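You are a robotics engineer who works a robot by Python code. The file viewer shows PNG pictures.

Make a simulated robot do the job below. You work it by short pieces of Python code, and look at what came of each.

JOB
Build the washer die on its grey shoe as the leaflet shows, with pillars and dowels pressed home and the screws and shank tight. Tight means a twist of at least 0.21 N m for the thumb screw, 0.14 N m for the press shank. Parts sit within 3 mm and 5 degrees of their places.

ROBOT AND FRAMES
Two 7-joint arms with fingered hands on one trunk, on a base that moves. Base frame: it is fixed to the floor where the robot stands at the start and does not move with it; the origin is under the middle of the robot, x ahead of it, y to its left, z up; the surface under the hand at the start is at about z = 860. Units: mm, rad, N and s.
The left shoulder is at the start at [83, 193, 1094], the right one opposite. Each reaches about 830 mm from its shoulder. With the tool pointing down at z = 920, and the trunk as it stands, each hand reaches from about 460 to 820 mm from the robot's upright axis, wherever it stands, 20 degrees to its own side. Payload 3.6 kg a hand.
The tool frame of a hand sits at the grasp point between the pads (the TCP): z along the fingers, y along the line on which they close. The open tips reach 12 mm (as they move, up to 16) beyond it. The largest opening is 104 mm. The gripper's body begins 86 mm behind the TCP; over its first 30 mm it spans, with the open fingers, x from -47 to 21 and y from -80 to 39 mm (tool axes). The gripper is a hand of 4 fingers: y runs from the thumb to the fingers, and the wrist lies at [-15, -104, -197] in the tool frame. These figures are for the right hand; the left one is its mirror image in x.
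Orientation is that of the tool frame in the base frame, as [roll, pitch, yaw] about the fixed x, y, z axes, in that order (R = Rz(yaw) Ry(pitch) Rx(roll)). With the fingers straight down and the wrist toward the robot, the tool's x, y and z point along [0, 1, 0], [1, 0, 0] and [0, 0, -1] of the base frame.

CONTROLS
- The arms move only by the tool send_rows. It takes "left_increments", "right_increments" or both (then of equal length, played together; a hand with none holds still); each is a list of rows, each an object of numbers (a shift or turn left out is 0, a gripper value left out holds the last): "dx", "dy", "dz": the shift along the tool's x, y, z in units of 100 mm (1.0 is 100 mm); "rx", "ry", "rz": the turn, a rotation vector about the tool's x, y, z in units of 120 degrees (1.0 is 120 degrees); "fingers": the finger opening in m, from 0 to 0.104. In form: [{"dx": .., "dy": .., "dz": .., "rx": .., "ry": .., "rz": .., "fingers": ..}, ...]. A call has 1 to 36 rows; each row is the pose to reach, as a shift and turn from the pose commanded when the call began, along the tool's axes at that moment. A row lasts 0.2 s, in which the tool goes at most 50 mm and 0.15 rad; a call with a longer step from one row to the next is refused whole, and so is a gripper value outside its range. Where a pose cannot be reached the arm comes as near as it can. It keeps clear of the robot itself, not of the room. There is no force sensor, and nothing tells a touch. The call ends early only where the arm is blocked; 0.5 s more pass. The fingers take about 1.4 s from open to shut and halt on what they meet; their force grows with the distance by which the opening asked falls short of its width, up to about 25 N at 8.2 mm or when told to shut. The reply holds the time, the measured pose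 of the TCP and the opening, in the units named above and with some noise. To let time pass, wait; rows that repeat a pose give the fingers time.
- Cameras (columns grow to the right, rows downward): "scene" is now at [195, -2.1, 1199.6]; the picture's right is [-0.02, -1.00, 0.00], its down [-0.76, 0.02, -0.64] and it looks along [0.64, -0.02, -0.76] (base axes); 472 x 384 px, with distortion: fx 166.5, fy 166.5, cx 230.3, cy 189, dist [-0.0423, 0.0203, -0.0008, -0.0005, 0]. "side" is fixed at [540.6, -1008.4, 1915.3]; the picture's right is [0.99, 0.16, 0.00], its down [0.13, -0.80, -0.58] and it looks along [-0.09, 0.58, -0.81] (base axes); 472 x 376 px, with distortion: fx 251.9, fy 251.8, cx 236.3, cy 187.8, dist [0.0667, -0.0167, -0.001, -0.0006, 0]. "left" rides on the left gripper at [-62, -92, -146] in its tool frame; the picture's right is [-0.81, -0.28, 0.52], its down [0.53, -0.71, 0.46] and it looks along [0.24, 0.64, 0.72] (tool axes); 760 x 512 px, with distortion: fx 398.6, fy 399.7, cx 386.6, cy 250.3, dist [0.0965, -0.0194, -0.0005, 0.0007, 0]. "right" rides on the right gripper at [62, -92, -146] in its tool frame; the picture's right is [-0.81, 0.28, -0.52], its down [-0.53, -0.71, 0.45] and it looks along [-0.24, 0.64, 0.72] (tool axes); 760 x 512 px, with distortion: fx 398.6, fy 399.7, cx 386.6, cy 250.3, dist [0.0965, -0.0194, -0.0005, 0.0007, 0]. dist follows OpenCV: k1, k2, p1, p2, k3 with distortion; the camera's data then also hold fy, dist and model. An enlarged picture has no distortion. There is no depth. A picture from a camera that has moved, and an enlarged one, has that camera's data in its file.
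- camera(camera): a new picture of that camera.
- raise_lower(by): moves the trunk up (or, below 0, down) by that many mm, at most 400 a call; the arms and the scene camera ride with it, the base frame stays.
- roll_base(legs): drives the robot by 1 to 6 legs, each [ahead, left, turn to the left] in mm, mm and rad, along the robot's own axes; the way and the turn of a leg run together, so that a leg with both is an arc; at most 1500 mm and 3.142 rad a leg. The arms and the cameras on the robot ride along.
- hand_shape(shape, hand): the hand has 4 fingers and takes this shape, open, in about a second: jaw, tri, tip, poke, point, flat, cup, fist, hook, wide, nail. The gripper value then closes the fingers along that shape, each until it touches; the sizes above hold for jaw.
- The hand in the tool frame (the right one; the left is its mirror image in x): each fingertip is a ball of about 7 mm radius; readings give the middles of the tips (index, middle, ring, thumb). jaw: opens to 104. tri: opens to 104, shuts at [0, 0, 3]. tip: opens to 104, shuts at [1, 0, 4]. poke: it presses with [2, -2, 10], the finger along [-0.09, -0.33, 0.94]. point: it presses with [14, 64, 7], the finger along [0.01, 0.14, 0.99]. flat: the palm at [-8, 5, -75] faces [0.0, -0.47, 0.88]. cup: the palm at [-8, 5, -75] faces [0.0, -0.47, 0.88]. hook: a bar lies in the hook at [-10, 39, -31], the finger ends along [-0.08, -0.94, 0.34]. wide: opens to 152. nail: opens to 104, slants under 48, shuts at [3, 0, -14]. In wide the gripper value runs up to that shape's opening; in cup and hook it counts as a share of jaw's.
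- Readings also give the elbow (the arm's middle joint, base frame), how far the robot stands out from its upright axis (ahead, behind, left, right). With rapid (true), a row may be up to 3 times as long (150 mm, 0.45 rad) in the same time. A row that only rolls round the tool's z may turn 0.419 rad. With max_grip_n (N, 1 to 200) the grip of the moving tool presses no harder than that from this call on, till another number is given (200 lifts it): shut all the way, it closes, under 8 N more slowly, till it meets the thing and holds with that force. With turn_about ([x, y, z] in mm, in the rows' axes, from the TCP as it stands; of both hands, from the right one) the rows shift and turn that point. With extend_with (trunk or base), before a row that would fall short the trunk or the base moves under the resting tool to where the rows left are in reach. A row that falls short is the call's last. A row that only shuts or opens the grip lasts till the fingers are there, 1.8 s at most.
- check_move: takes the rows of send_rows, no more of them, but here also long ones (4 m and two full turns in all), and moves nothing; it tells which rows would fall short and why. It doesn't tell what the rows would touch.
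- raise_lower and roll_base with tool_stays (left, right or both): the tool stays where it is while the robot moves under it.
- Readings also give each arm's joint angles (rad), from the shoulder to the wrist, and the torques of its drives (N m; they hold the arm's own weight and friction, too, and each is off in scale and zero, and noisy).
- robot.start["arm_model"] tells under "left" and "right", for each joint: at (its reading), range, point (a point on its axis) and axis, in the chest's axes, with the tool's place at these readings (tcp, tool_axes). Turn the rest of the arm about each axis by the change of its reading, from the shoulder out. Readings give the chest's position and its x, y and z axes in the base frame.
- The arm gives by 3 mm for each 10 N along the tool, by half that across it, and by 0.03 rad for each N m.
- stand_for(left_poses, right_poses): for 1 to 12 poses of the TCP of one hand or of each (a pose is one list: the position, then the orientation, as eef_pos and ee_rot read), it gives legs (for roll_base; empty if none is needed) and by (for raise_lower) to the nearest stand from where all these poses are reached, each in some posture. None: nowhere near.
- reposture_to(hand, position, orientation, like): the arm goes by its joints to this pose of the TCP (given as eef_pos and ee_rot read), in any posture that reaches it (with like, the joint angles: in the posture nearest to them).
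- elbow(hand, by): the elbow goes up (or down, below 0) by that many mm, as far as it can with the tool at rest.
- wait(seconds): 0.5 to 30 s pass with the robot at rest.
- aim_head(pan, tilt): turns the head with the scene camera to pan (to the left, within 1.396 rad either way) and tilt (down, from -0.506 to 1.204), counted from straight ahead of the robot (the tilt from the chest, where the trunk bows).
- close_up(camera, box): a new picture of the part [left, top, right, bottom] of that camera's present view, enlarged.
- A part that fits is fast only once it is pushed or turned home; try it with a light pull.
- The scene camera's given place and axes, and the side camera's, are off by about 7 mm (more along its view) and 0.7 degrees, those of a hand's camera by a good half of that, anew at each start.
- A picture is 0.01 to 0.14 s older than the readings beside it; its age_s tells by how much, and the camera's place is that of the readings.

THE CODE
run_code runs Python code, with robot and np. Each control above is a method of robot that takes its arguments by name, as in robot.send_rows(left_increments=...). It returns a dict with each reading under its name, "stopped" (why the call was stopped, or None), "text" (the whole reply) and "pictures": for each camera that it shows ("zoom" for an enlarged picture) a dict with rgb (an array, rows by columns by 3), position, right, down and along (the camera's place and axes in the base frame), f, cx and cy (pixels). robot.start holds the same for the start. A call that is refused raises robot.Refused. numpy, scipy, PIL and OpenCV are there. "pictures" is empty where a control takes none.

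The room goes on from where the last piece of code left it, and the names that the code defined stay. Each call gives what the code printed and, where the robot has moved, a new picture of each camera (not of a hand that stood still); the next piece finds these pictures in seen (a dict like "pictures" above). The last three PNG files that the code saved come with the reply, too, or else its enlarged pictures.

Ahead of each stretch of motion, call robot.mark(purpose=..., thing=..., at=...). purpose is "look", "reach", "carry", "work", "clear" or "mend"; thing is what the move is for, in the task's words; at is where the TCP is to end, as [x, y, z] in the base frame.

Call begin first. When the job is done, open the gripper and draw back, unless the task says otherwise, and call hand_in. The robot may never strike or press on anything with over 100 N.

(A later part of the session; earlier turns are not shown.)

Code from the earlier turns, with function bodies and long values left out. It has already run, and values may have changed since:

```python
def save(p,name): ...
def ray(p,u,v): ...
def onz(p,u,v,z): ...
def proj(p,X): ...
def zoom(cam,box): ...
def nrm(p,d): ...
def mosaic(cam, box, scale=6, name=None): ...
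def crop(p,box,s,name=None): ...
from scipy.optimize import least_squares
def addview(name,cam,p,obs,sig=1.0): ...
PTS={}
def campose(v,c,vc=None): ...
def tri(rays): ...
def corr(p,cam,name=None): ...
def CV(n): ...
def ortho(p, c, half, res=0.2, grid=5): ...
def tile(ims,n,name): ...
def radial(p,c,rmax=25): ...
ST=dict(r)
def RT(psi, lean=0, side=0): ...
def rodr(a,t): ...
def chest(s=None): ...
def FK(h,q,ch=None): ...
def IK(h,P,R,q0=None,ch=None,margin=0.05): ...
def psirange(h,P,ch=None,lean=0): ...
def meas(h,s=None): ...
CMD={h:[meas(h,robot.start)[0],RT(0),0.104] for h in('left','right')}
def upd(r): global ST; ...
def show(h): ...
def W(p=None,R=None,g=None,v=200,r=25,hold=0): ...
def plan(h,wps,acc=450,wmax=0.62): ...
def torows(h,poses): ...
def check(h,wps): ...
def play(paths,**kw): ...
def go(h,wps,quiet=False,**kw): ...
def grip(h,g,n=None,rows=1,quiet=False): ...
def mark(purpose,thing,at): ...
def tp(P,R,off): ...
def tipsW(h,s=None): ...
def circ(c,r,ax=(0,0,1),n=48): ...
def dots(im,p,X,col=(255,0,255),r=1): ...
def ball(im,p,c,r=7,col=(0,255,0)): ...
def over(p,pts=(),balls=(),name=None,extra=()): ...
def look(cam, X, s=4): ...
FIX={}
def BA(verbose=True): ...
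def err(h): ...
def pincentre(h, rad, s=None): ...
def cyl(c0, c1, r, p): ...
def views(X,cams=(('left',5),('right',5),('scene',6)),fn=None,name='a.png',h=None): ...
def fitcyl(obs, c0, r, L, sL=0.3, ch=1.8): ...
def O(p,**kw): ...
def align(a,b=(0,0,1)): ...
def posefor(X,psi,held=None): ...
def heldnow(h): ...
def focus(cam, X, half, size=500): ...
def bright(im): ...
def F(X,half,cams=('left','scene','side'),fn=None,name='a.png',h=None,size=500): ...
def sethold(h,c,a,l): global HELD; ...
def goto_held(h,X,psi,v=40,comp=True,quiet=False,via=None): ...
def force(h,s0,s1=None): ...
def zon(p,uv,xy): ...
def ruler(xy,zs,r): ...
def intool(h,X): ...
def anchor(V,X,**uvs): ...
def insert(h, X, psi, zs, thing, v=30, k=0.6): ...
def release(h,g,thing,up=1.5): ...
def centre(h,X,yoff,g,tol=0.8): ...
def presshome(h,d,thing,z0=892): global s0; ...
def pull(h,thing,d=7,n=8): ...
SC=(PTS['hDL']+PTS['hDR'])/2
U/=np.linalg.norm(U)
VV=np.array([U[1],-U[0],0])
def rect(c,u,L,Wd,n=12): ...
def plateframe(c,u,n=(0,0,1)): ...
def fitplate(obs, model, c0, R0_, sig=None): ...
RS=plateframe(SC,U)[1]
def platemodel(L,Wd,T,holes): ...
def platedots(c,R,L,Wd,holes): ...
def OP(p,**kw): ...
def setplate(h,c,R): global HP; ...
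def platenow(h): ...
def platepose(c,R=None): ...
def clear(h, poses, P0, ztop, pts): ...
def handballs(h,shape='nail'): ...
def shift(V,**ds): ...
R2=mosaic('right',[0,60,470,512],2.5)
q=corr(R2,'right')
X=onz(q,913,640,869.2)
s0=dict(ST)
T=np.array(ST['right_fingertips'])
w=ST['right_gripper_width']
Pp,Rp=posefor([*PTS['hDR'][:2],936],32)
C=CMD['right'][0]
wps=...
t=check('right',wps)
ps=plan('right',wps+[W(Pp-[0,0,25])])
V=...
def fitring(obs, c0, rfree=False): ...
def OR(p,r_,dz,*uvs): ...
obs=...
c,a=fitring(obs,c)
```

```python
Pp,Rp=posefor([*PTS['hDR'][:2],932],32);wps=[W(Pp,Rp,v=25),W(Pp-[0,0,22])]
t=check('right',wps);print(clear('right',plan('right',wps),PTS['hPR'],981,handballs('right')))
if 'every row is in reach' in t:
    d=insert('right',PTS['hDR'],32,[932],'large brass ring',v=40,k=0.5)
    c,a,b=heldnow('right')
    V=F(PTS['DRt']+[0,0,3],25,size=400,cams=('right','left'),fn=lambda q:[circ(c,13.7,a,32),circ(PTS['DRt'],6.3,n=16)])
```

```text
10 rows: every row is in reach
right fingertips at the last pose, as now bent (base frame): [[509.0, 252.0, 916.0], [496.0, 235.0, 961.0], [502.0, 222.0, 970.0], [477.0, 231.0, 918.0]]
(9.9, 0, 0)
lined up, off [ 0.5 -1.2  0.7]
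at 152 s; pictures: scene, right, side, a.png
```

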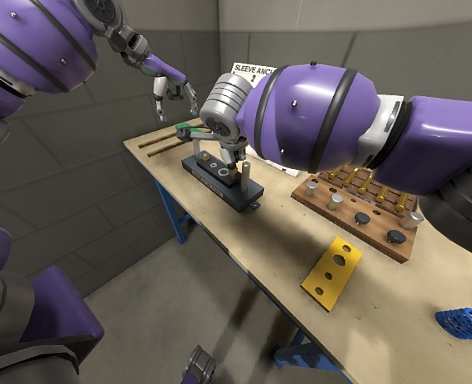

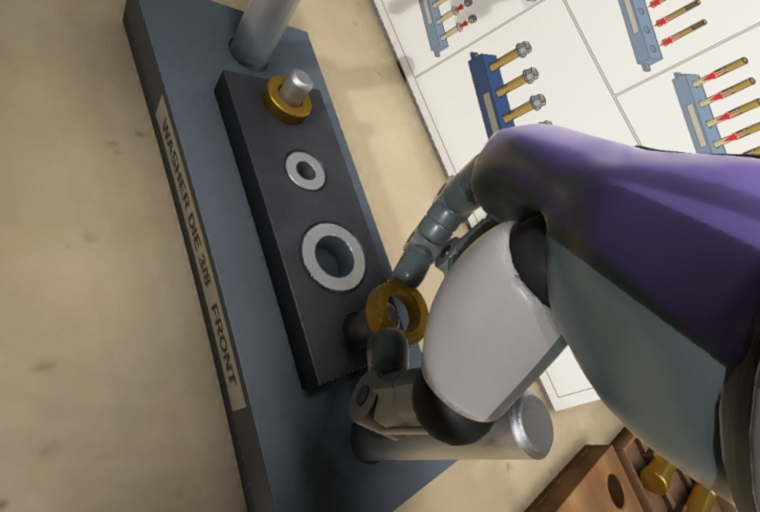

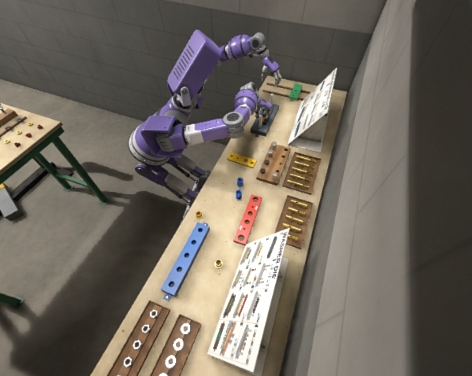

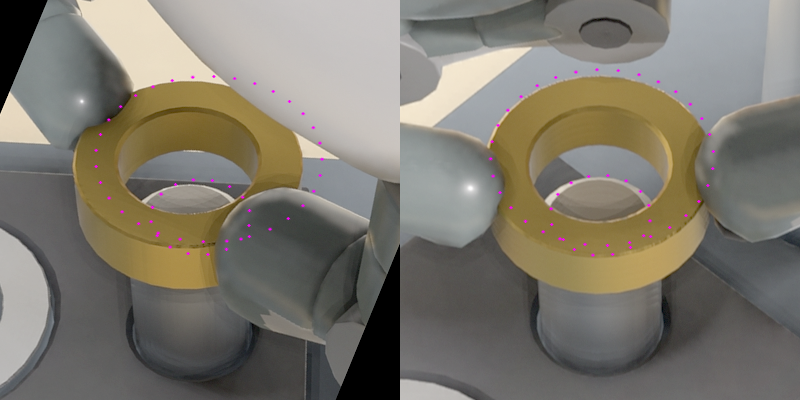

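```python
C=CMD['right'][0];s0=dict(ST)
go('right',[W(C+[0,0,-4],v=15,r=1),W(C+[0,0,-21],v=25)]);print(force('right',s0))
V=F(PTS['DRt']+[0,0,-8],35,size=400,cams=('right','left'))
```

```text
right t 153.7 pos [495.9 238.  903.5] err [-0.5  0.7 -0.9] roterr(deg) [0.17, -0.24, -0.24] w 23.0 stopped None
  tips [[2.7, 18.5, -13.9], [-9.1, -2.5, -57.4], [-25.1, -5.2, -63.8], [2.5, -19.5, -14.4]] q [2.229, -0.22, -1.623, 1.365, -2.082, 1.302, -2.056] tq [16.73, 1.45, 7.11, -0.54, -0.63, -0.33, 0.17]
[-2.1 -1.9  1.5]
at 154 s; pictures: scene, right, side, a.png
```

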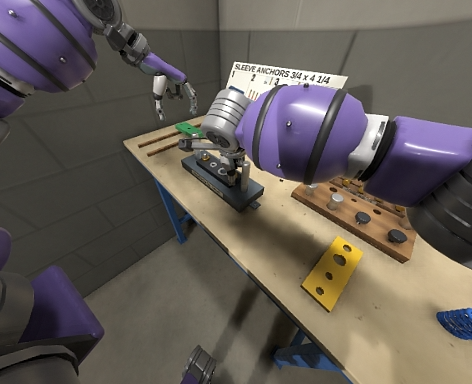

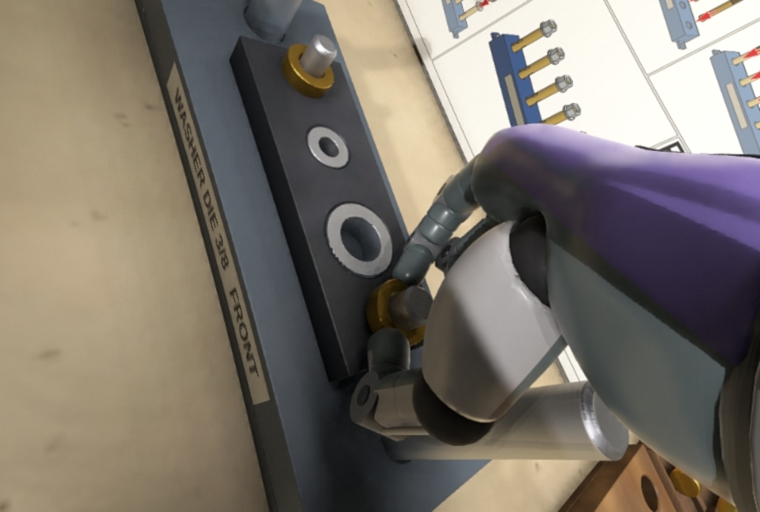

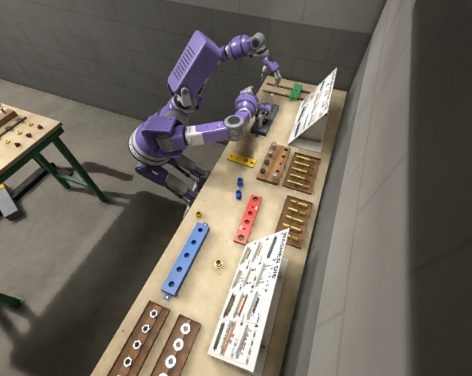

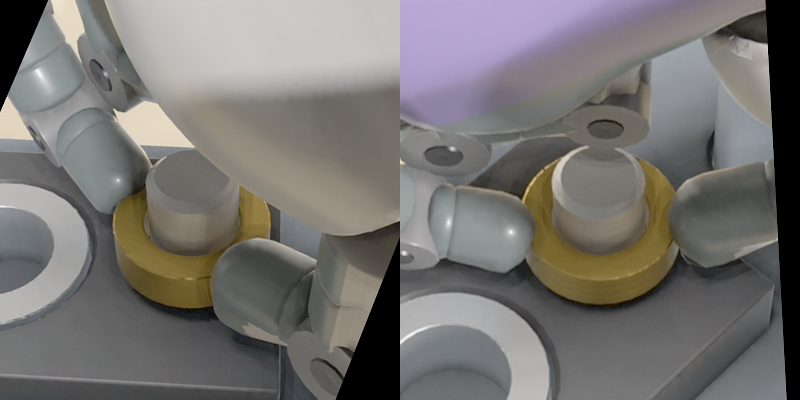

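```python
C=CMD['right'][0];go('right',[W(C+[0,0,-2],v=25)],quiet=True)
Pm=release('right',0.038,'large brass ring',up=1)
Pw=np.array([440,-335,1010.])
wps=[W(Pm+[0,2,55],v=120,r=15),W(Pm+[-6,4,105],RT(32),r=30),W([465,0,1025],RT(22),r=70),W(Pw,RT(0),0.06)]
print(clear('right',plan('right',wps),PTS['hPR'],981,handballs('right')))
mark('clear','large brass ring',Pw)
go('right',wps)
YC=(PTS['yA']+PTS['yD'])/2;YU=PTS['yD']-PTS['yA'];YU[2]=0;YU/=np.linalg.norm(YU);ypsi=np.degrees(np.arctan2(YU[1],YU[0]))-90;print(YC,ypsi)
YH=dict(R=(-62,9.3),B=(-24,12.9),S=(24,7.3),L=(62,7.4));YM=platemodel(155,55.5,9,YH)
Rg=RT(ypsi);Pg=np.array([*(YC+2*YU)[:2],871.]);C=CMD['left'][0]
wl=[W([460,200,1040],RT(25),r=70),W(Pg+[0,10,80],Rg,0.08,r=45),W(Pg+[0,0,25],v=140,r=5),W(Pg,v=70)]
check('left',wl)
V=F(np.array([*SC[:2],910]),90,cams=('scene',),size=450)
```

```text
(12.9, 0, 5)
right t 160.5 pos [ 439.7 -336.1 1009.7] err [-0.3 -1.1 -0.3] roterr(deg) [0.17, 0.03, 0.07] w 60.0 stopped None
  tips [[-0.1, 37.5, -4.6], [-8.1, -4.2, -47.0], [-25.1, -7.5, -55.2], [0.2, -37.7, -5.7]] q [2.416, 1.564, -1.408, 2.22, -1.703, 1.398, -2.471] tq [7.36, -3.19, 6.81, -0.78, -0.33, -0.5, 0.1]
[412.9 -62.2 870.5] 75.62327037007222
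19 rows: every row is in reach
left fingertips at the last pose, as now bent (base frame): [[430.0, -20.0, 867.0], [415.0, -16.0, 868.0], [385.0, -62.0, 928.0], [399.0, -105.0, 869.0]]
at 160 s; pictures: scene, right, side, a.png
```

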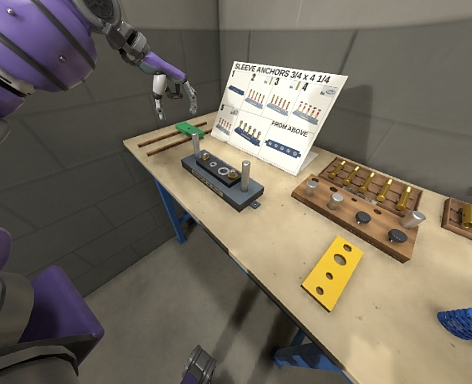

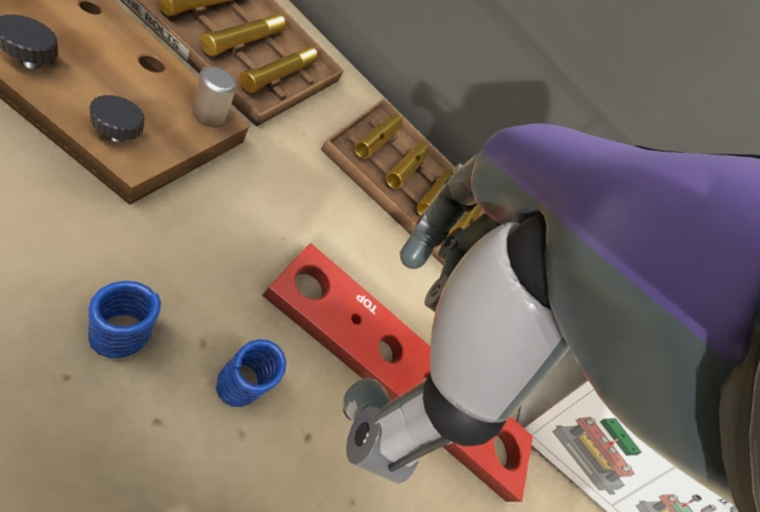

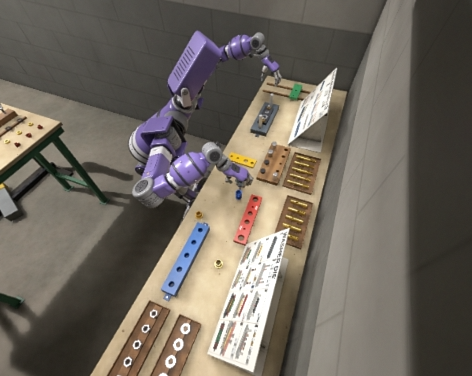

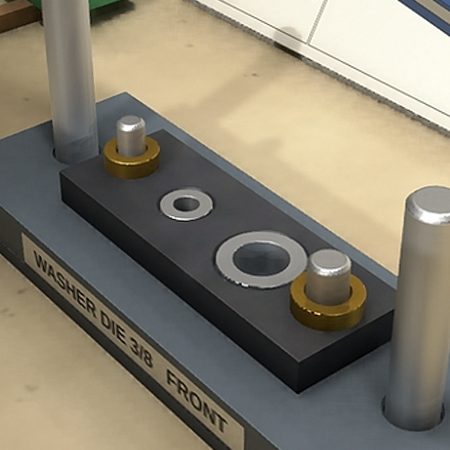

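```python
mark('reach','yellow stripper plate',Pg)
go('left',wl);print(intool('left',YC))
c,Ry=plateframe(YC,YU)
V=F(YC,90,cams=('left','side'),size=500,fn=lambda q:platedots(c,Ry,155,55.5,YH),h='left')
```

```text
left t 164.6 pos [411.8 -62.  871.2] err [ 0.8 -0.2  0.2] roterr(deg) [0.05, -0.19, -0.04] w 79.1 stopped None
  tips [[-8.7, 47.4, 4.1], [7.9, 47.2, 4.9], [25.2, -6.6, -56.0], [-0.3, -48.1, 3.1]] q [2.461, -0.185, -1.934, 1.62, 1.798, -1.794, 3.011] tq [13.48, 3.0, 5.35, -1.22, -0.31, -0.53, -0.04]
[-1.1  0.   0.7]
at 165 s; pictures: scene, left, side, a.png
```

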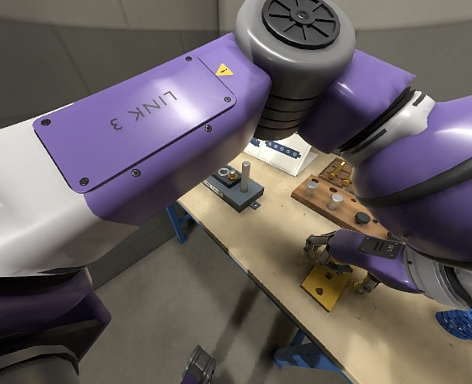

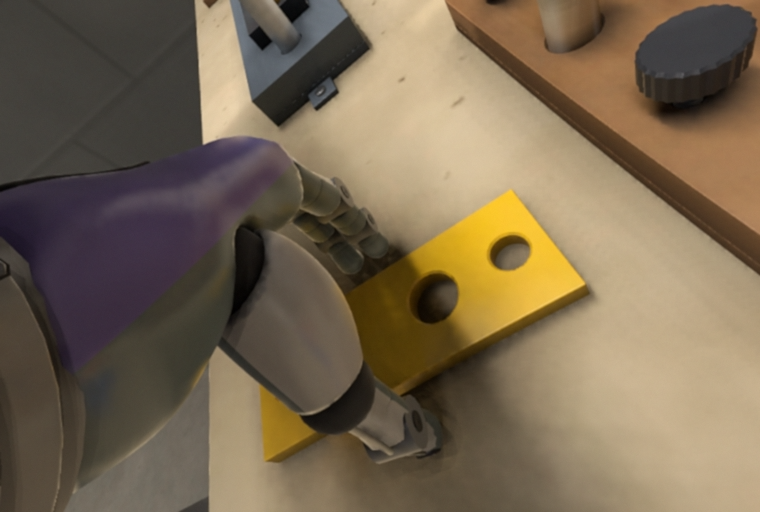

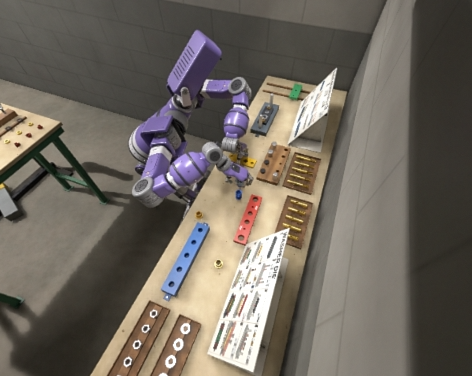

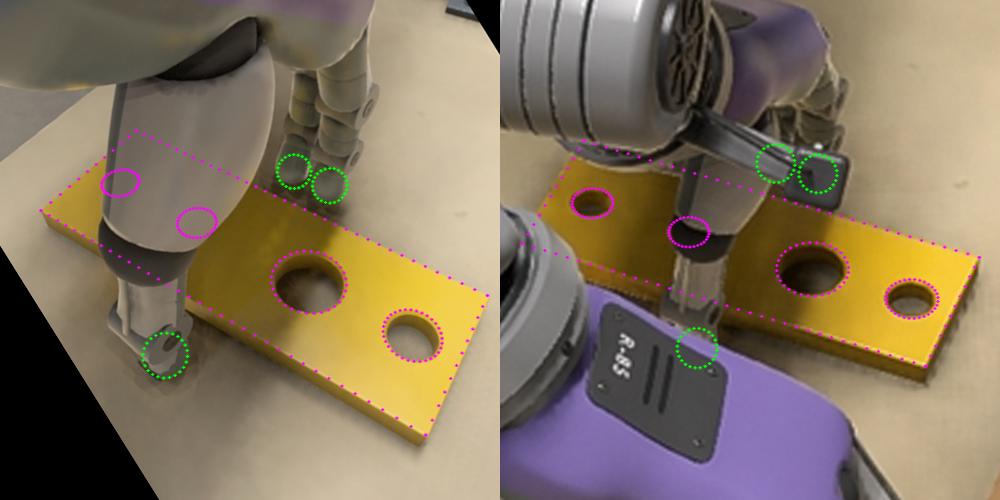

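```python
grip('left',0.0,n=13)
s0=dict(ST);C=CMD['left'][0]
mark('carry','yellow stripper plate',[*SC[:2],925])
go('left',[W(C+[0,0,28],v=50)]);print(force('left',s0))
c=YC+[0,0,meas('left')[0][2]-871.2]
V=F(c,90,cams=('left','side','scene'),size=550,fn=lambda q:platedots(c,Ry,155,55.5,YH))
```

```text
left t 166.1 pos [411.7 -61.8 870.9] err [ 0.7 -0.  -0.1] roterr(deg) [-0.07, -0.16, -0.04] w 53.3 stopped None
  tips [[-9.2, 32.8, 4.5], [8.5, 33.3, 4.9], [25.2, -6.6, -56.0], [-0.1, -35.3, 2.8]] q [2.459, -0.185, -1.934, 1.621, 1.798, -1.792, 3.009] tq [12.31, 2.33, 5.27, -1.25, -0.22, -0.28, -0.08]
left t 167.2 pos [411.6 -60.4 899. ] err [0.6 1.4 0. ] roterr(deg) [-0.1, -0.03, -0.1] w 49.9 stopped None
  tips [[-8.6, 32.0, 4.1], [9.4, 33.2, 4.2], [25.1, -5.8, -64.3], [0.2, -33.8, 3.0]] q [2.461, -0.143, -1.84, 1.639, 1.791, -1.89, 3.011] tq [14.84, 2.77, 5.93, -1.66, -0.39, -1.24, 0.01]
[0.  1.2 6.9]
at 167 s; pictures: scene, left, side, a.png
```

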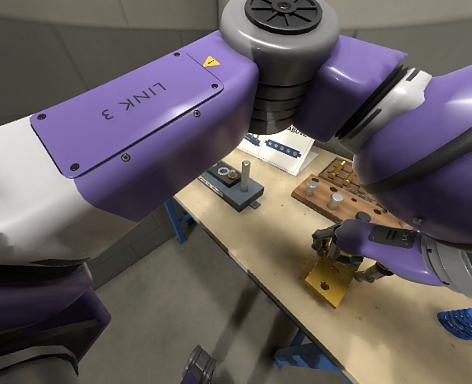

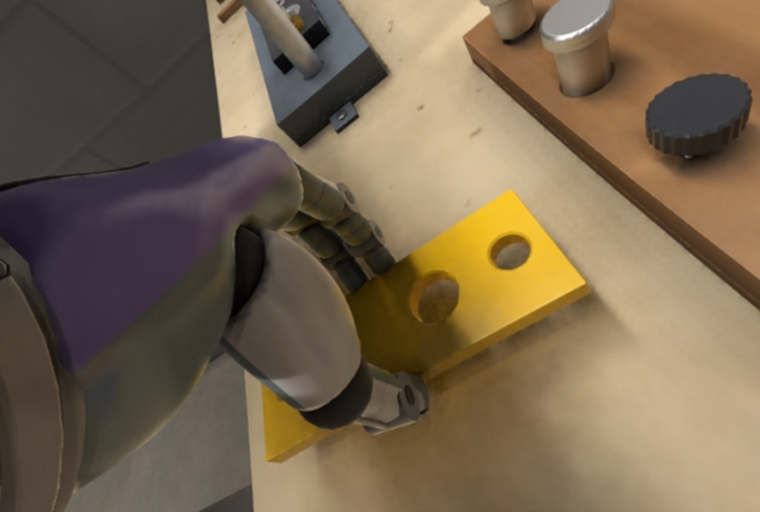

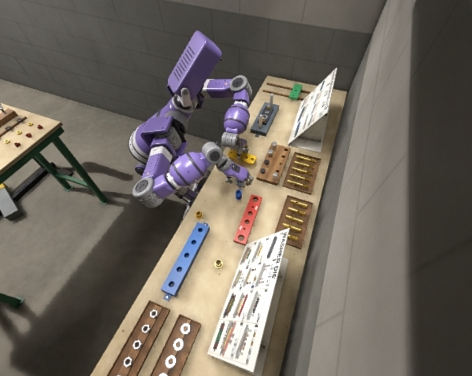

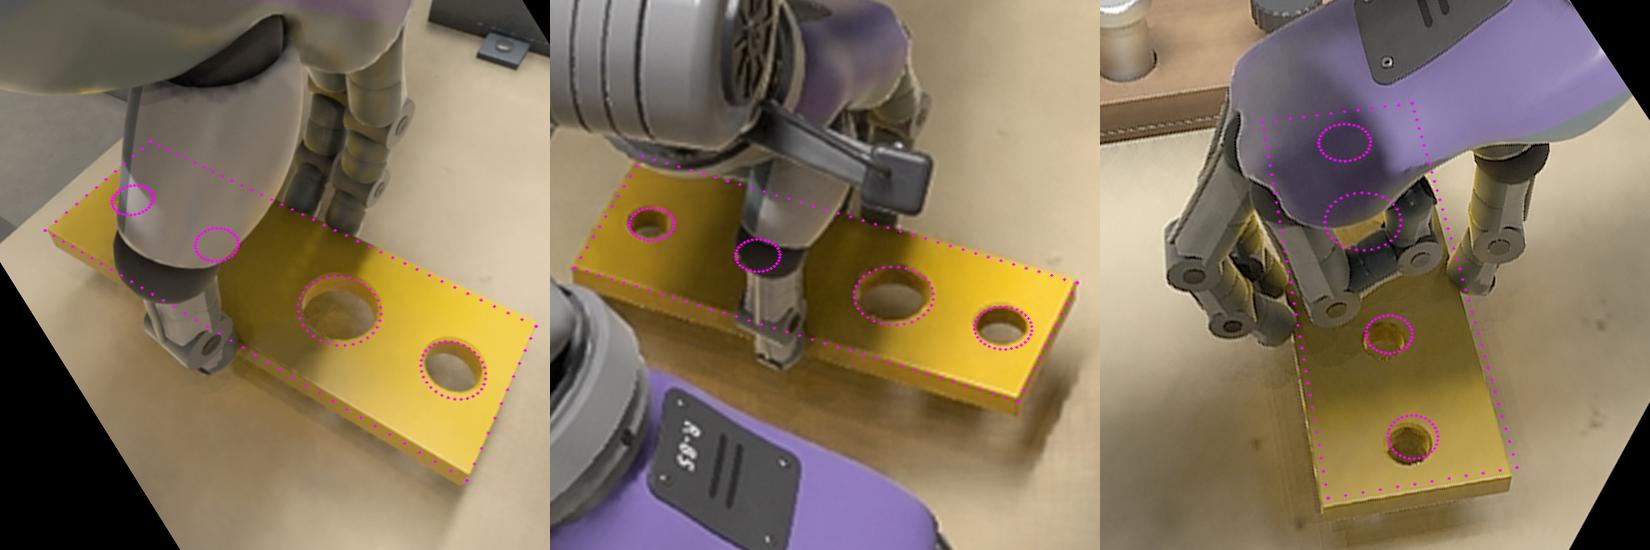

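```python
c,Rk=fitplate(OP(V['left'],FL=(49,231),FR=(470,473),BR=(534,323),B=(339,309),R=(452,366))+OP(V['side'],FL=(23,268),FR=(468,398),BR=(526,281),R=(452,325),B=(342,293),L=(99,223))+OP(V['scene'],L=(310,443),S=(286,339),FL=(411,476),BL=(222,508)),YM,c,Ry)
setplate('left',c,Rk)
Pp,Rp=platepose([*SC[:2],930+4+9]);C=CMD['left'][0]
wps=[W(C+[5,25,55],RT(60),r=30),W([450,120,1020],RT(15),r=60),W(Pp+[0,0,78],Rp,r=22),W(Pp+[0,0,25],v=120,r=5),W(Pp,v=60)]
t=check('left',wps);ps=plan('left',wps)
pb=[(x,y,5,6) for x in np.linspace(-76,72,12) for y in(-24,0,24)]
print(clear('left',ps,PTS['hPR'],981,pb),clear('left',ps,PTS['hPL'],981,pb))
if 'every row is in reach' in t:
    go('left',wps)
    c,Rk=platenow('left')
    V=F(c-[0,0,10],95,cams=('left','scene','side'),size=600,fn=lambda q:platedots(c,Rk,155,55.5,YH)+ruler(PTS['hDR'],[930],6.3)+ruler(PTS['hPR'],[981],8.3))
```

```text
centre [412.5 -60.7 896.8] rot vs shoe (about u, toward robot, z) deg [0.18, 1.42, 87.93] res [0.3 1.  0.1 0.8 0.3 0.4 0.5 0.1 0.1 0.4 1.  0.6 0.5 0.7 0.7]
19 rows: every row is in reach
left fingertips at the last pose, as now bent (base frame): [[538.0, 284.0, 942.0], [543.0, 301.0, 943.0], [507.0, 325.0, 1011.0], [477.0, 307.0, 942.0]]
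(17.0, 15, 1) (19.4, 15, 34)
left t 171.5 pos [508.3 299.8 945.3] err [-0.3  0.3  0. ] roterr(deg) [-0.09, -0.08, 0.27] w 49.9 stopped None
  tips [[-8.6, 32.0, 4.1], [9.0, 32.2, 4.0], [25.5, -4.5, -66.0], [0.2, -33.8, 3.0]] q [2.433, 1.389, -1.717, 2.075, 1.346, -1.082, 0.541] tq [11.96, -2.75, 9.36, -1.06, -0.58, 1.12, -0.04]
at 171 s; pictures: scene, left, side, a.png
```

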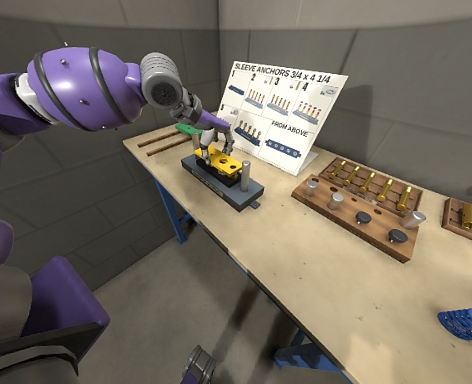

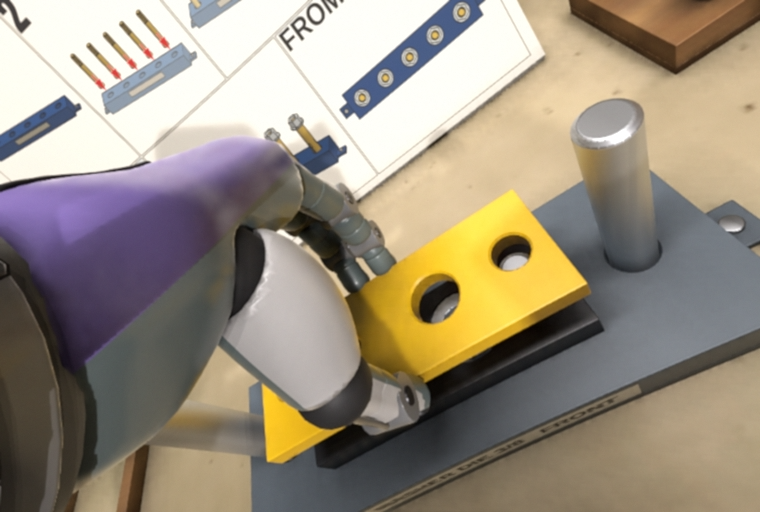

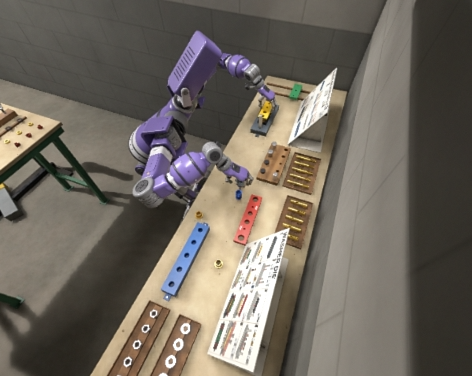

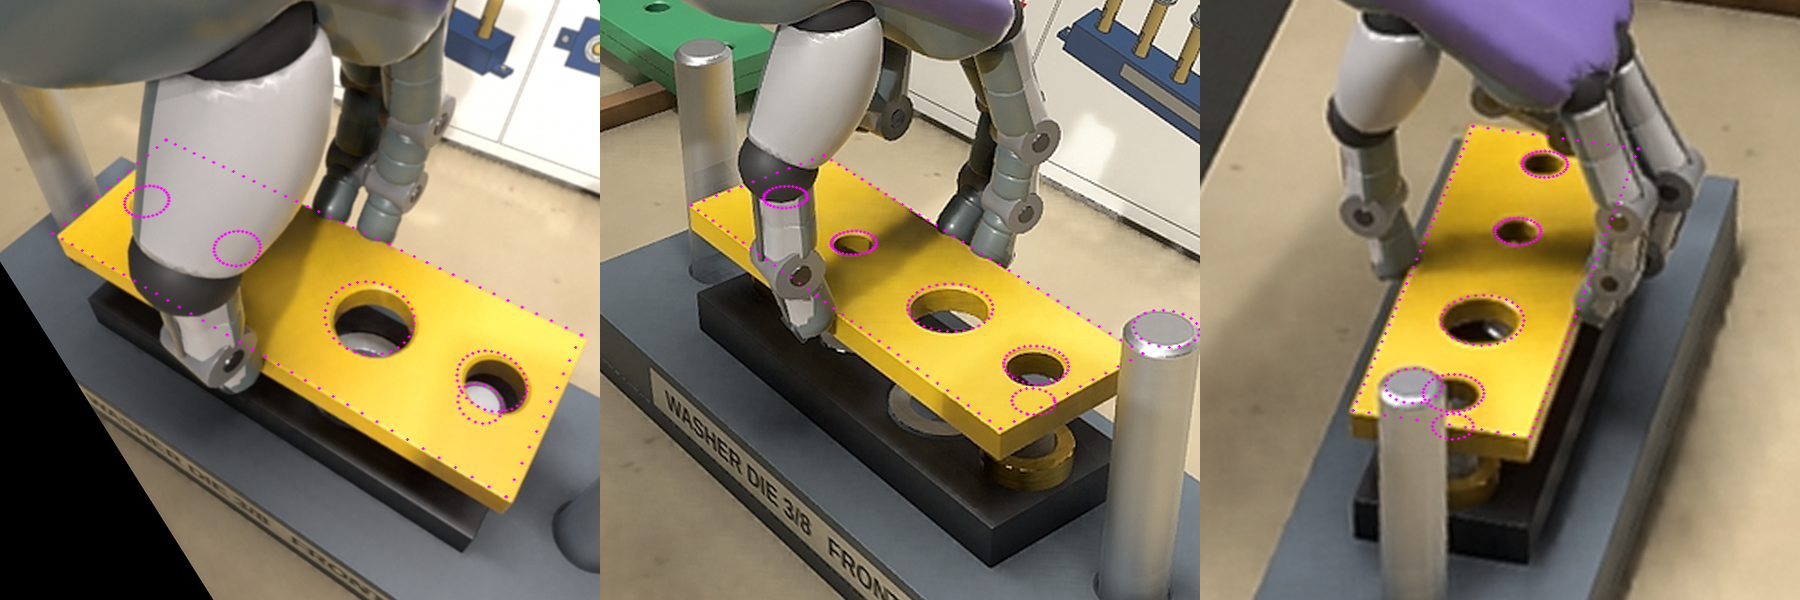

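```python
shift(V,scene=(-3,0),side=(-2,0),left=(2,0))
c,Rk=fitplate(OP(V['left'],FL=(58,237),FR=(512,500),BR=(587,340),B=(372,321),R=(495,385))+OP(V['side'],FR=(150,415),BR=(331,439),R=(253,395),B=(281,320),S=(316,231),L=(343,163),FL=(270,126))+OP(V['scene'],FR=(400,432),FL=(90,206),R=(436,368),B=(349,309),S=(252,243)),YM,c,Rk)
dR,dL=c+Rk@[-62,0,-9]-PTS['hDR'],c+Rk@[62,0,-9]-PTS['hDL'];print(dR,dL)
setplate('left',c,Rk);s0=dict(ST)
e=0.5*err('left')*[1,1,0]
P1_,Rp=platepose([*SC[:2],940.5]);P2_,_=platepose([*SC[:2],932]);P3_,_=platepose([*SC[:2],921])
if max(np.linalg.norm(dR[:2]),np.linalg.norm(dL[:2]))<2.5:
    go('left',[W(P1_-e,Rp,v=15,r=1),W(P2_-e,v=25)],quiet=True);f=force('left',s0);print(err('left'),platenow('left')[0],f)
    if f[2]>-4.5:
        go('left',[W(P3_-e,v=30)]);print(platenow('left')[0],force('left',s0))
c=np.array([*SC[:2],923.5])
V=F(c,95,cams=('left','scene'),size=600,fn=lambda q:platedots(c,RS,155,55.5,YH))
```

```text
centre [508.  298.  942.8] rot vs shoe (about u, toward robot, z) deg [-0.75, -0.42, 0.35] res [1.1 0.4 1.1 1.  0.8 0.2 1.  0.7 0.8 0.6 0.6 0.3 0.3 0.3 0.3 0.  0.1]
[ 0.4 -0.9 43.1] [-0.7 -0.6 44. ]
[-0.7 -0.7  0.8] [507.9 297.8 932.8] [ 0.2 -1.3 -7.2]
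at 174 s; pictures: scene, left, side, a.png
```

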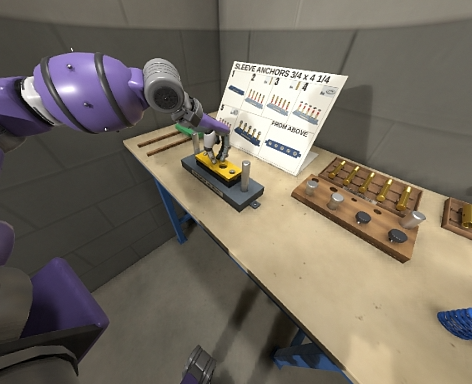

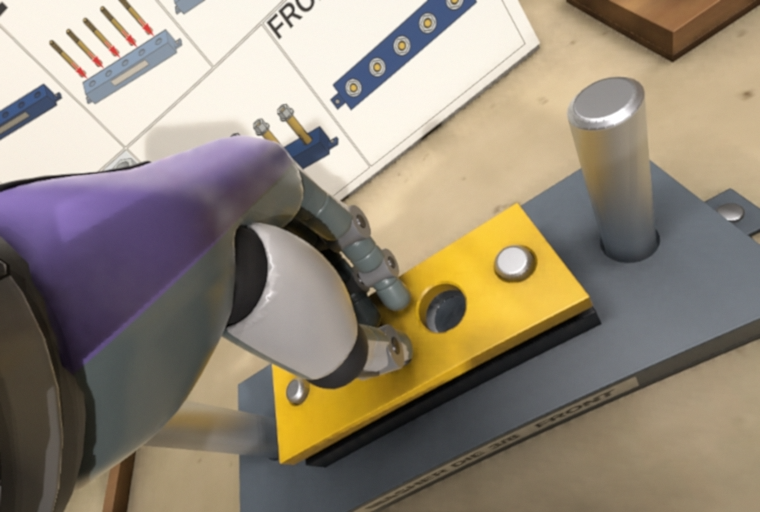

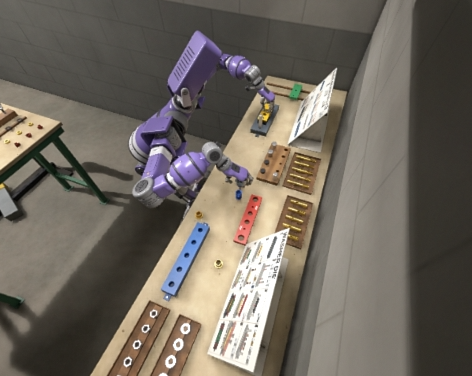

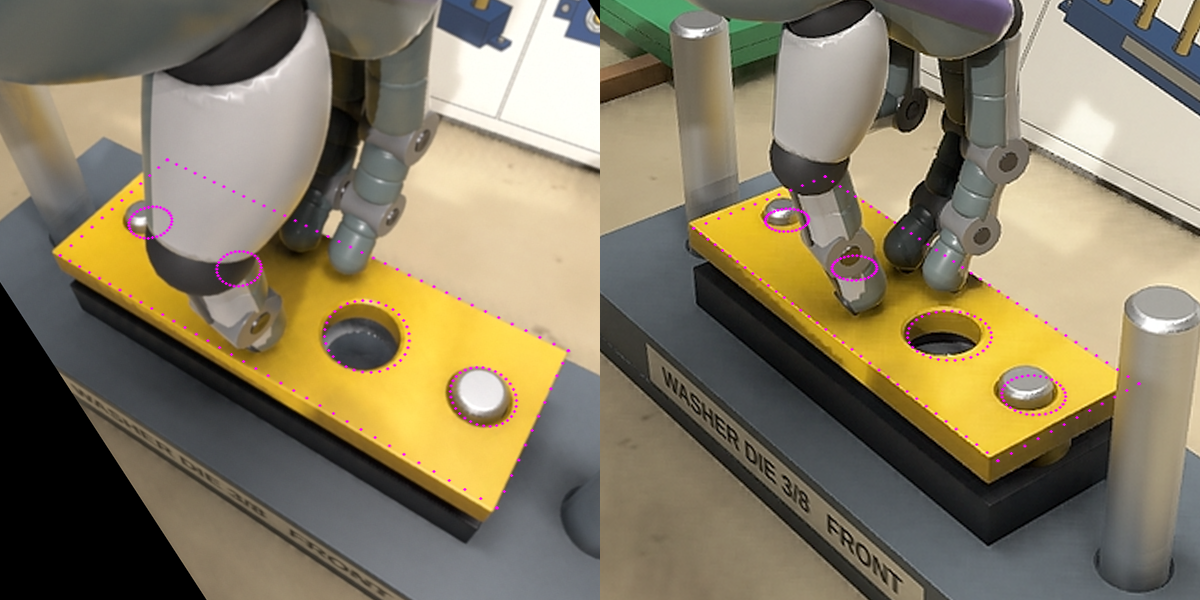

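```python
show('left')
c=np.array([*SC[:2],923.5]);ims=[]
for Y in(c+RS@YM['FR'],c+RS@YM['FL']):
    for cam in('left','scene'):
        q=focus(cam,Y-[0,0,10]+(12*U if Y[1]<300 else -5*U)+8*VV,28,400);im=bright(q['rgb']);dots(im,q,[Y,Y-[0,0,9],Y-[0,0,17],Y-[0,0,33]],r=1.5);ims.append(im)
tile(ims,4,'a.png')
```

```text
left t 172.8 pos [508.2 299.6 935.3] err [-0.7 -0.7  0.8] roterr(deg) [-0.03, -0.23, -0.04] w 30.1 stopped None
  tips [[-7.7, 18.2, 2.4], [9.7, 18.5, 2.8], [25.9, -4.5, -64.6], [-0.6, -11.0, -1.3]] q [2.41, 1.389, -1.723, 2.066, 1.344, -1.063, 0.531] tq [8.72, -2.9, 6.71, -0.25, -0.45, 0.8, -0.06]
at 174 s; pictures: a.png
```

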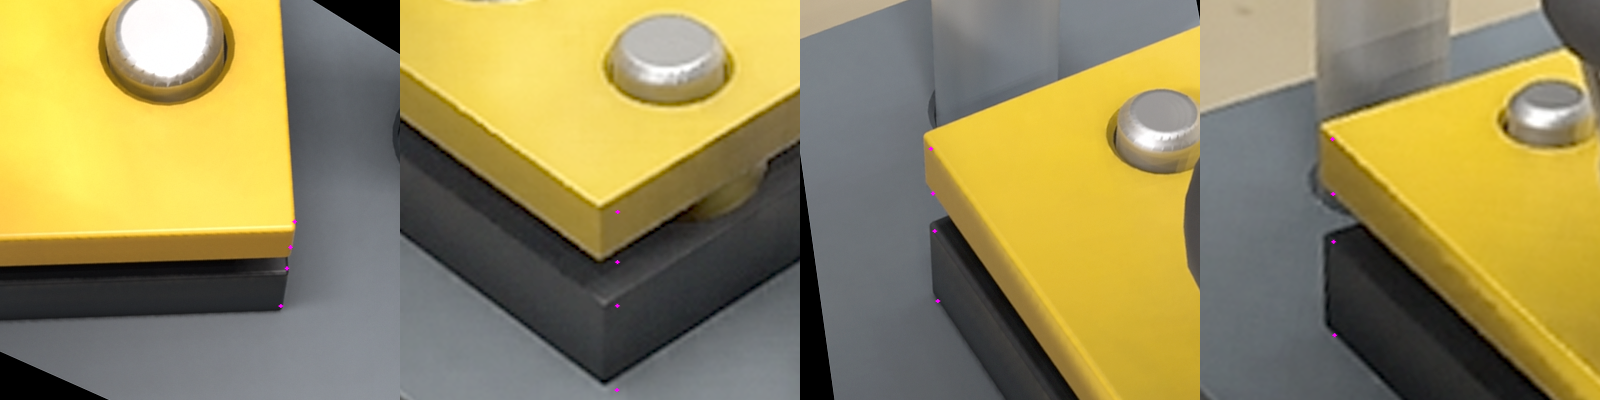

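```python
C=CMD['left'][0]
wl=[W(C+[0,0,95],g=0.04,v=160,r=45),W([500,425,1042],RT(-50),0.055)]
Rg=RT(12);Pg=tp([*PTS['sp2'][:2],899],Rg,[0,-0.8,0])
wr=[W(Pg+[0,-3,50],Rg,0.054,r=20),W(Pg,v=80)]
t=check('right',wr)
mark('reach','right spring',Pg)
if 'every row is in reach' in t:
    upd(robot.hand_shape(shape='tri',hand='right'));CMD['right'][2]=0.104
    play({'left':plan('left',wl),'right':plan('right',wr)});show('right');print(intool('right',PTS['sp2']))
    V=F(PTS['sp2']-[0,0,15],45,cams=('right','side'),size=450,fn=lambda q:[cyl(PTS['sp2'],PTS['sp2']-[0,0,46],15.7,q)],h='right')
```

```text
7 rows: every row is in reach
right fingertips at the last pose, as now bent (base frame): [[468.0, -302.0, 904.0], [430.0, -319.0, 946.0], [430.0, -336.0, 954.0], [395.0, -318.0, 905.0]]
right t 177.2 pos [ 432. -310.  898.] err [ 0.3  0.1 -1. ] roterr(deg) [-0.2, 0.11, 0.22] w 53.5 stopped None
  tips [[9.0, 33.6, 3.8], [-9.0, 34.5, 3.0], [-25.1, -7.5, -55.2], [-0.8, -34.8, 3.0]] q [2.162, 1.635, -1.585, 2.32, -1.897, 1.011, -2.576] tq [6.36, 0.01, 6.8, 0.11, -0.29, -0.51, 0.08]
[-0.1  0.5 -9.4]
at 177 s; pictures: scene, right, left, side, a.png
```

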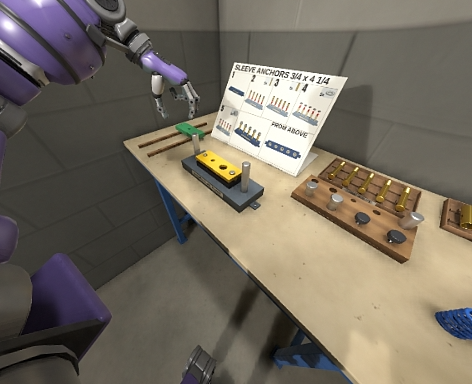

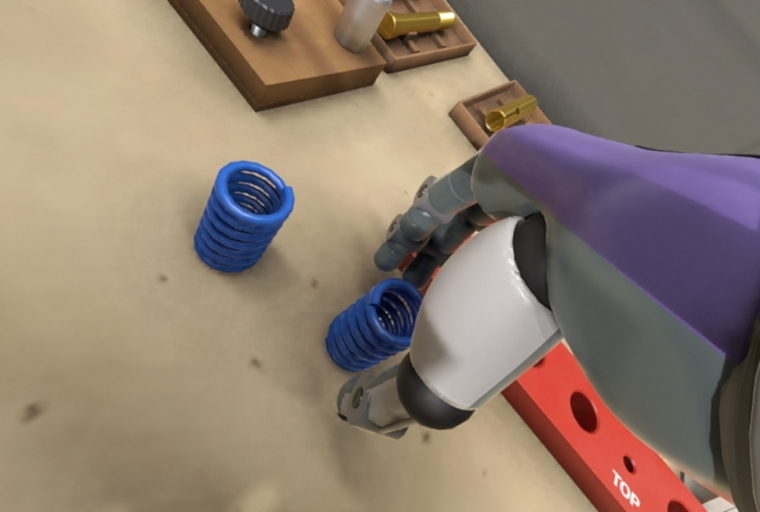

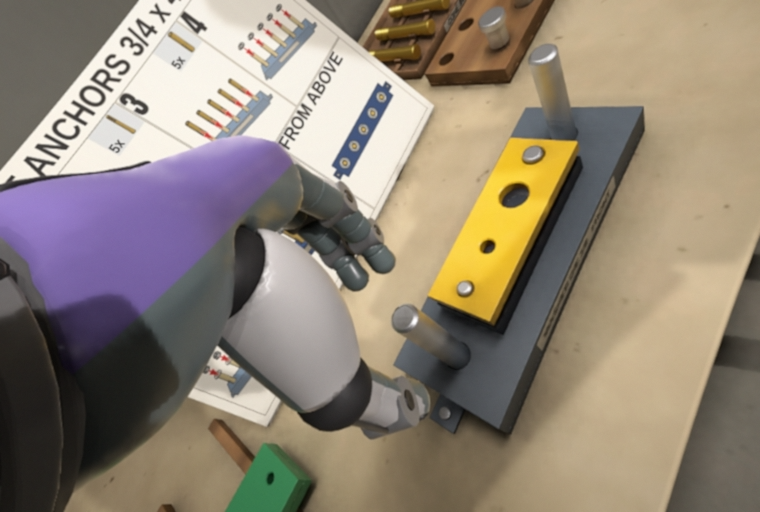

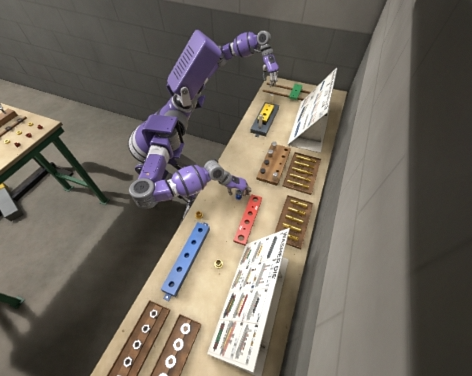

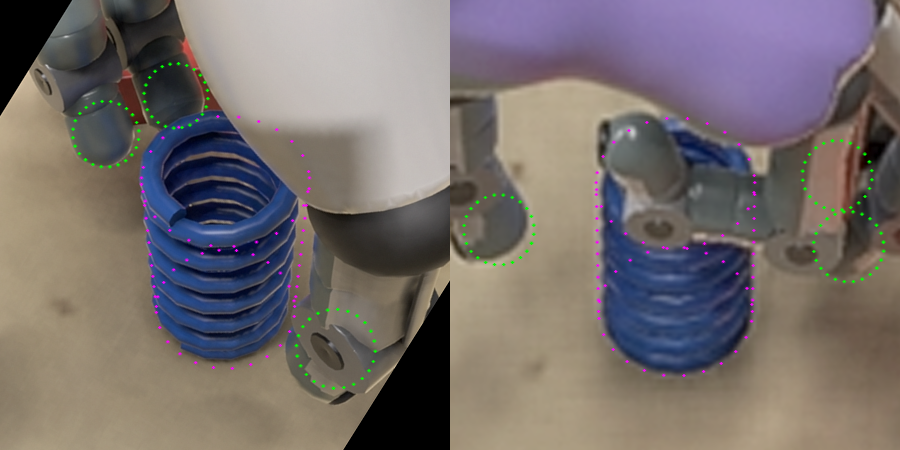

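```python
grip('right',0.0,n=6);pc=pincentre('right',15);print(pc)
P,R=meas('right')
HELD=dict(b=np.array([pc[0],pc[1],P[2]-861.2]),a=np.array([0,0,1.]),L=46)
PTS['PRt']=np.array([*PTS['hPR'][:2],981.]);PTS['PLt']=np.array([*PTS['hPL'][:2],981.])
Pp,Rp=posefor(PTS['PRt']+[0,0,5],25);C=CMD['right'][0]
wps=[W(C+[0,0,15],v=60,r=5),W(C+[3,5,110],r=40),W([465,30,1045],Rp,r=60),W(Pp+[0,0,22],r=18),W(Pp,v=50)]
t=check('right',wps+[W(Pp-[0,0,95])])
if 'every row is in reach' in t and pc[2]>18:
    mark('carry','right spring',Pp-[0,0,92])
    go('right',wps);c,a,b=heldnow('right');print(pincentre('right',15))
    V=F(PTS['PRt']+[0,0,20],45,cams=('right','scene','left'),fn=lambda q:[cyl(c,b,15,q),circ(PTS['PRt'],8.3,n=16),circ(PTS['PRt']-[0,0,30],10,n=16)])
```

```text
right t 179.1 pos [ 432.  -309.9  898. ] err [ 0.3  0.2 -1. ] roterr(deg) [-0.09, 0.13, 0.22] w 23.8 stopped None
  tips [[8.7, 17.2, 3.7], [-9.0, 18.8, 3.8], [-25.1, -6.3, -59.7], [0.4, -23.0, 3.4]] q [2.162, 1.635, -1.585, 2.32, -1.897, 1.011, -2.576] tq [6.59, 0.39, 6.97, -0.03, -0.32, -0.6, 0.15]
[-1.9 -1.6 21.6]
24 rows: every row is in reach
right fingertips at the last pose, as now bent (base frame): [[497.0, 211.0, 924.0], [506.0, 195.0, 924.0], [490.0, 170.0, 988.0], [465.0, 186.0, 925.0]]
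right t 183.6 pos [ 486.6  195.7 1023.5] err [0.9 0.1 0.7] roterr(deg) [-0.27, -0.23, 0.05] w 23.6 stopped None
  tips [[9.4, 16.3, 3.9], [-8.8, 18.2, 3.9], [-24.3, -4.9, -65.8], [0.0, -21.7, 2.9]] q [2.496, -0.045, -1.531, 1.529, -1.824, 1.356, -1.936] tq [15.35, 3.15, 6.84, -1.97, -0.74, -0.4, 0.18]
[-1.6 -1.1 20.6]
at 184 s; pictures: scene, right, side, a.png
```

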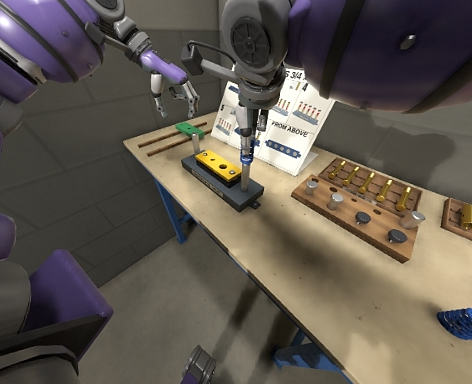

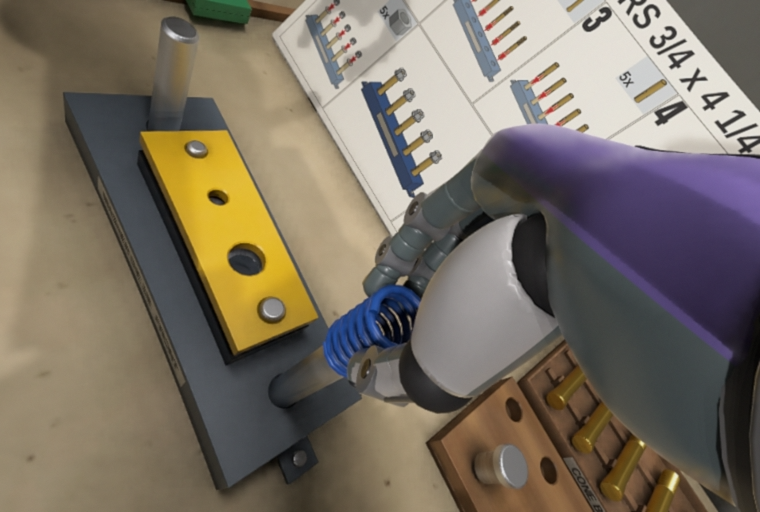

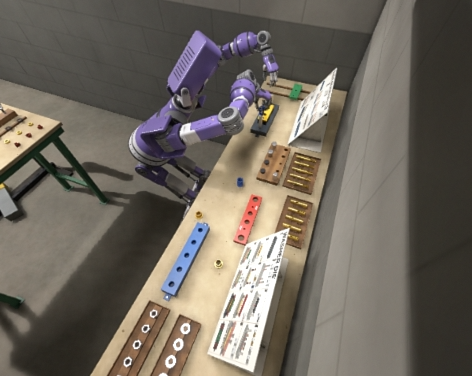

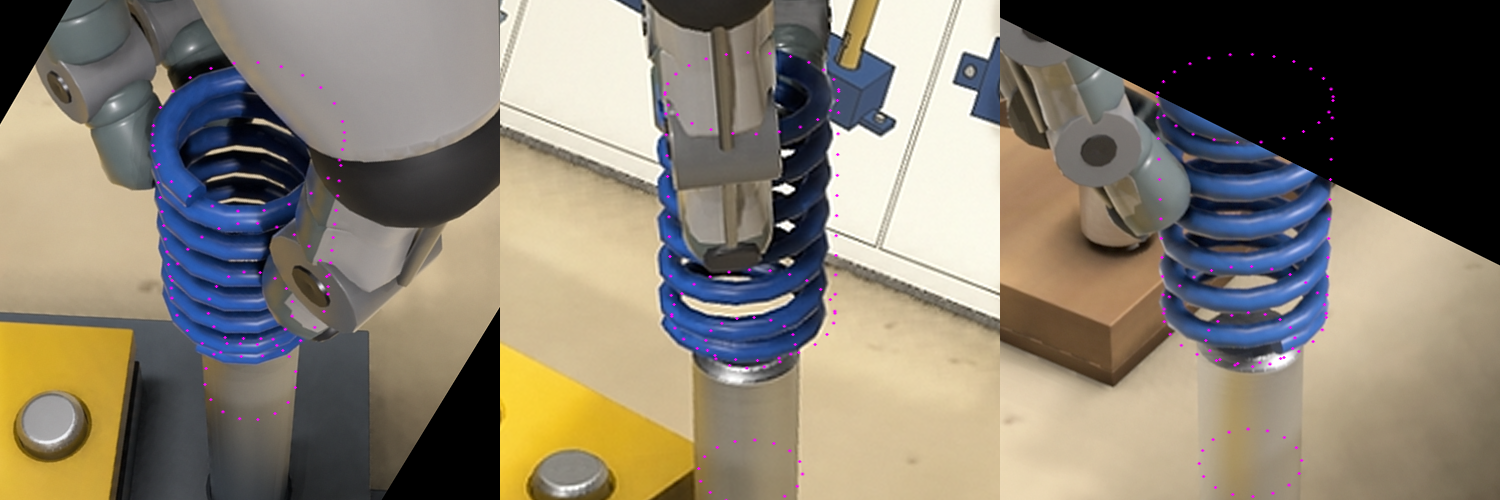

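```python
C=CMD['right'][0]+[-0.7,-0.5,0];s0=dict(ST)
go('right',[W(C+[0,0,-3],v=15,r=1),W(C+[0,0,-22],v=30)],quiet=True);f=force('right',s0);print(err('right'),f,ST['right_gripper_width'])
if f[2]>-4 and err('right')[2]<3:
    go('right',[W(C+[0,0,-85],v=70,r=1),W(C+[0,0,-95],v=30)]);print(force('right',s0))
V=F(PTS['hPR']+[0,0,40],60,cams=('right','scene','left'),size=400)
```

```text
[-0.8  0.7  0.8] [-0.8 -0.4  1.1] 23.9
right t 186.9 pos [484.4 195.1 928.8] err [-0.6  0.   1. ] roterr(deg) [-0.27, -0.23, 0.05] w 24.0 stopped None
  tips [[9.5, 16.0, 4.3], [-8.8, 18.2, 3.9], [-24.1, -4.3, -66.7], [1.7, -21.9, 2.1]] q [2.302, -0.038, -1.627, 1.62, -2.044, 1.306, -1.822] tq [16.78, 2.01, 7.37, -1.43, -0.65, -0.34, 0.12]
[-2.3 -0.2  2.9]
at 187 s; pictures: scene, right, side, a.png
```

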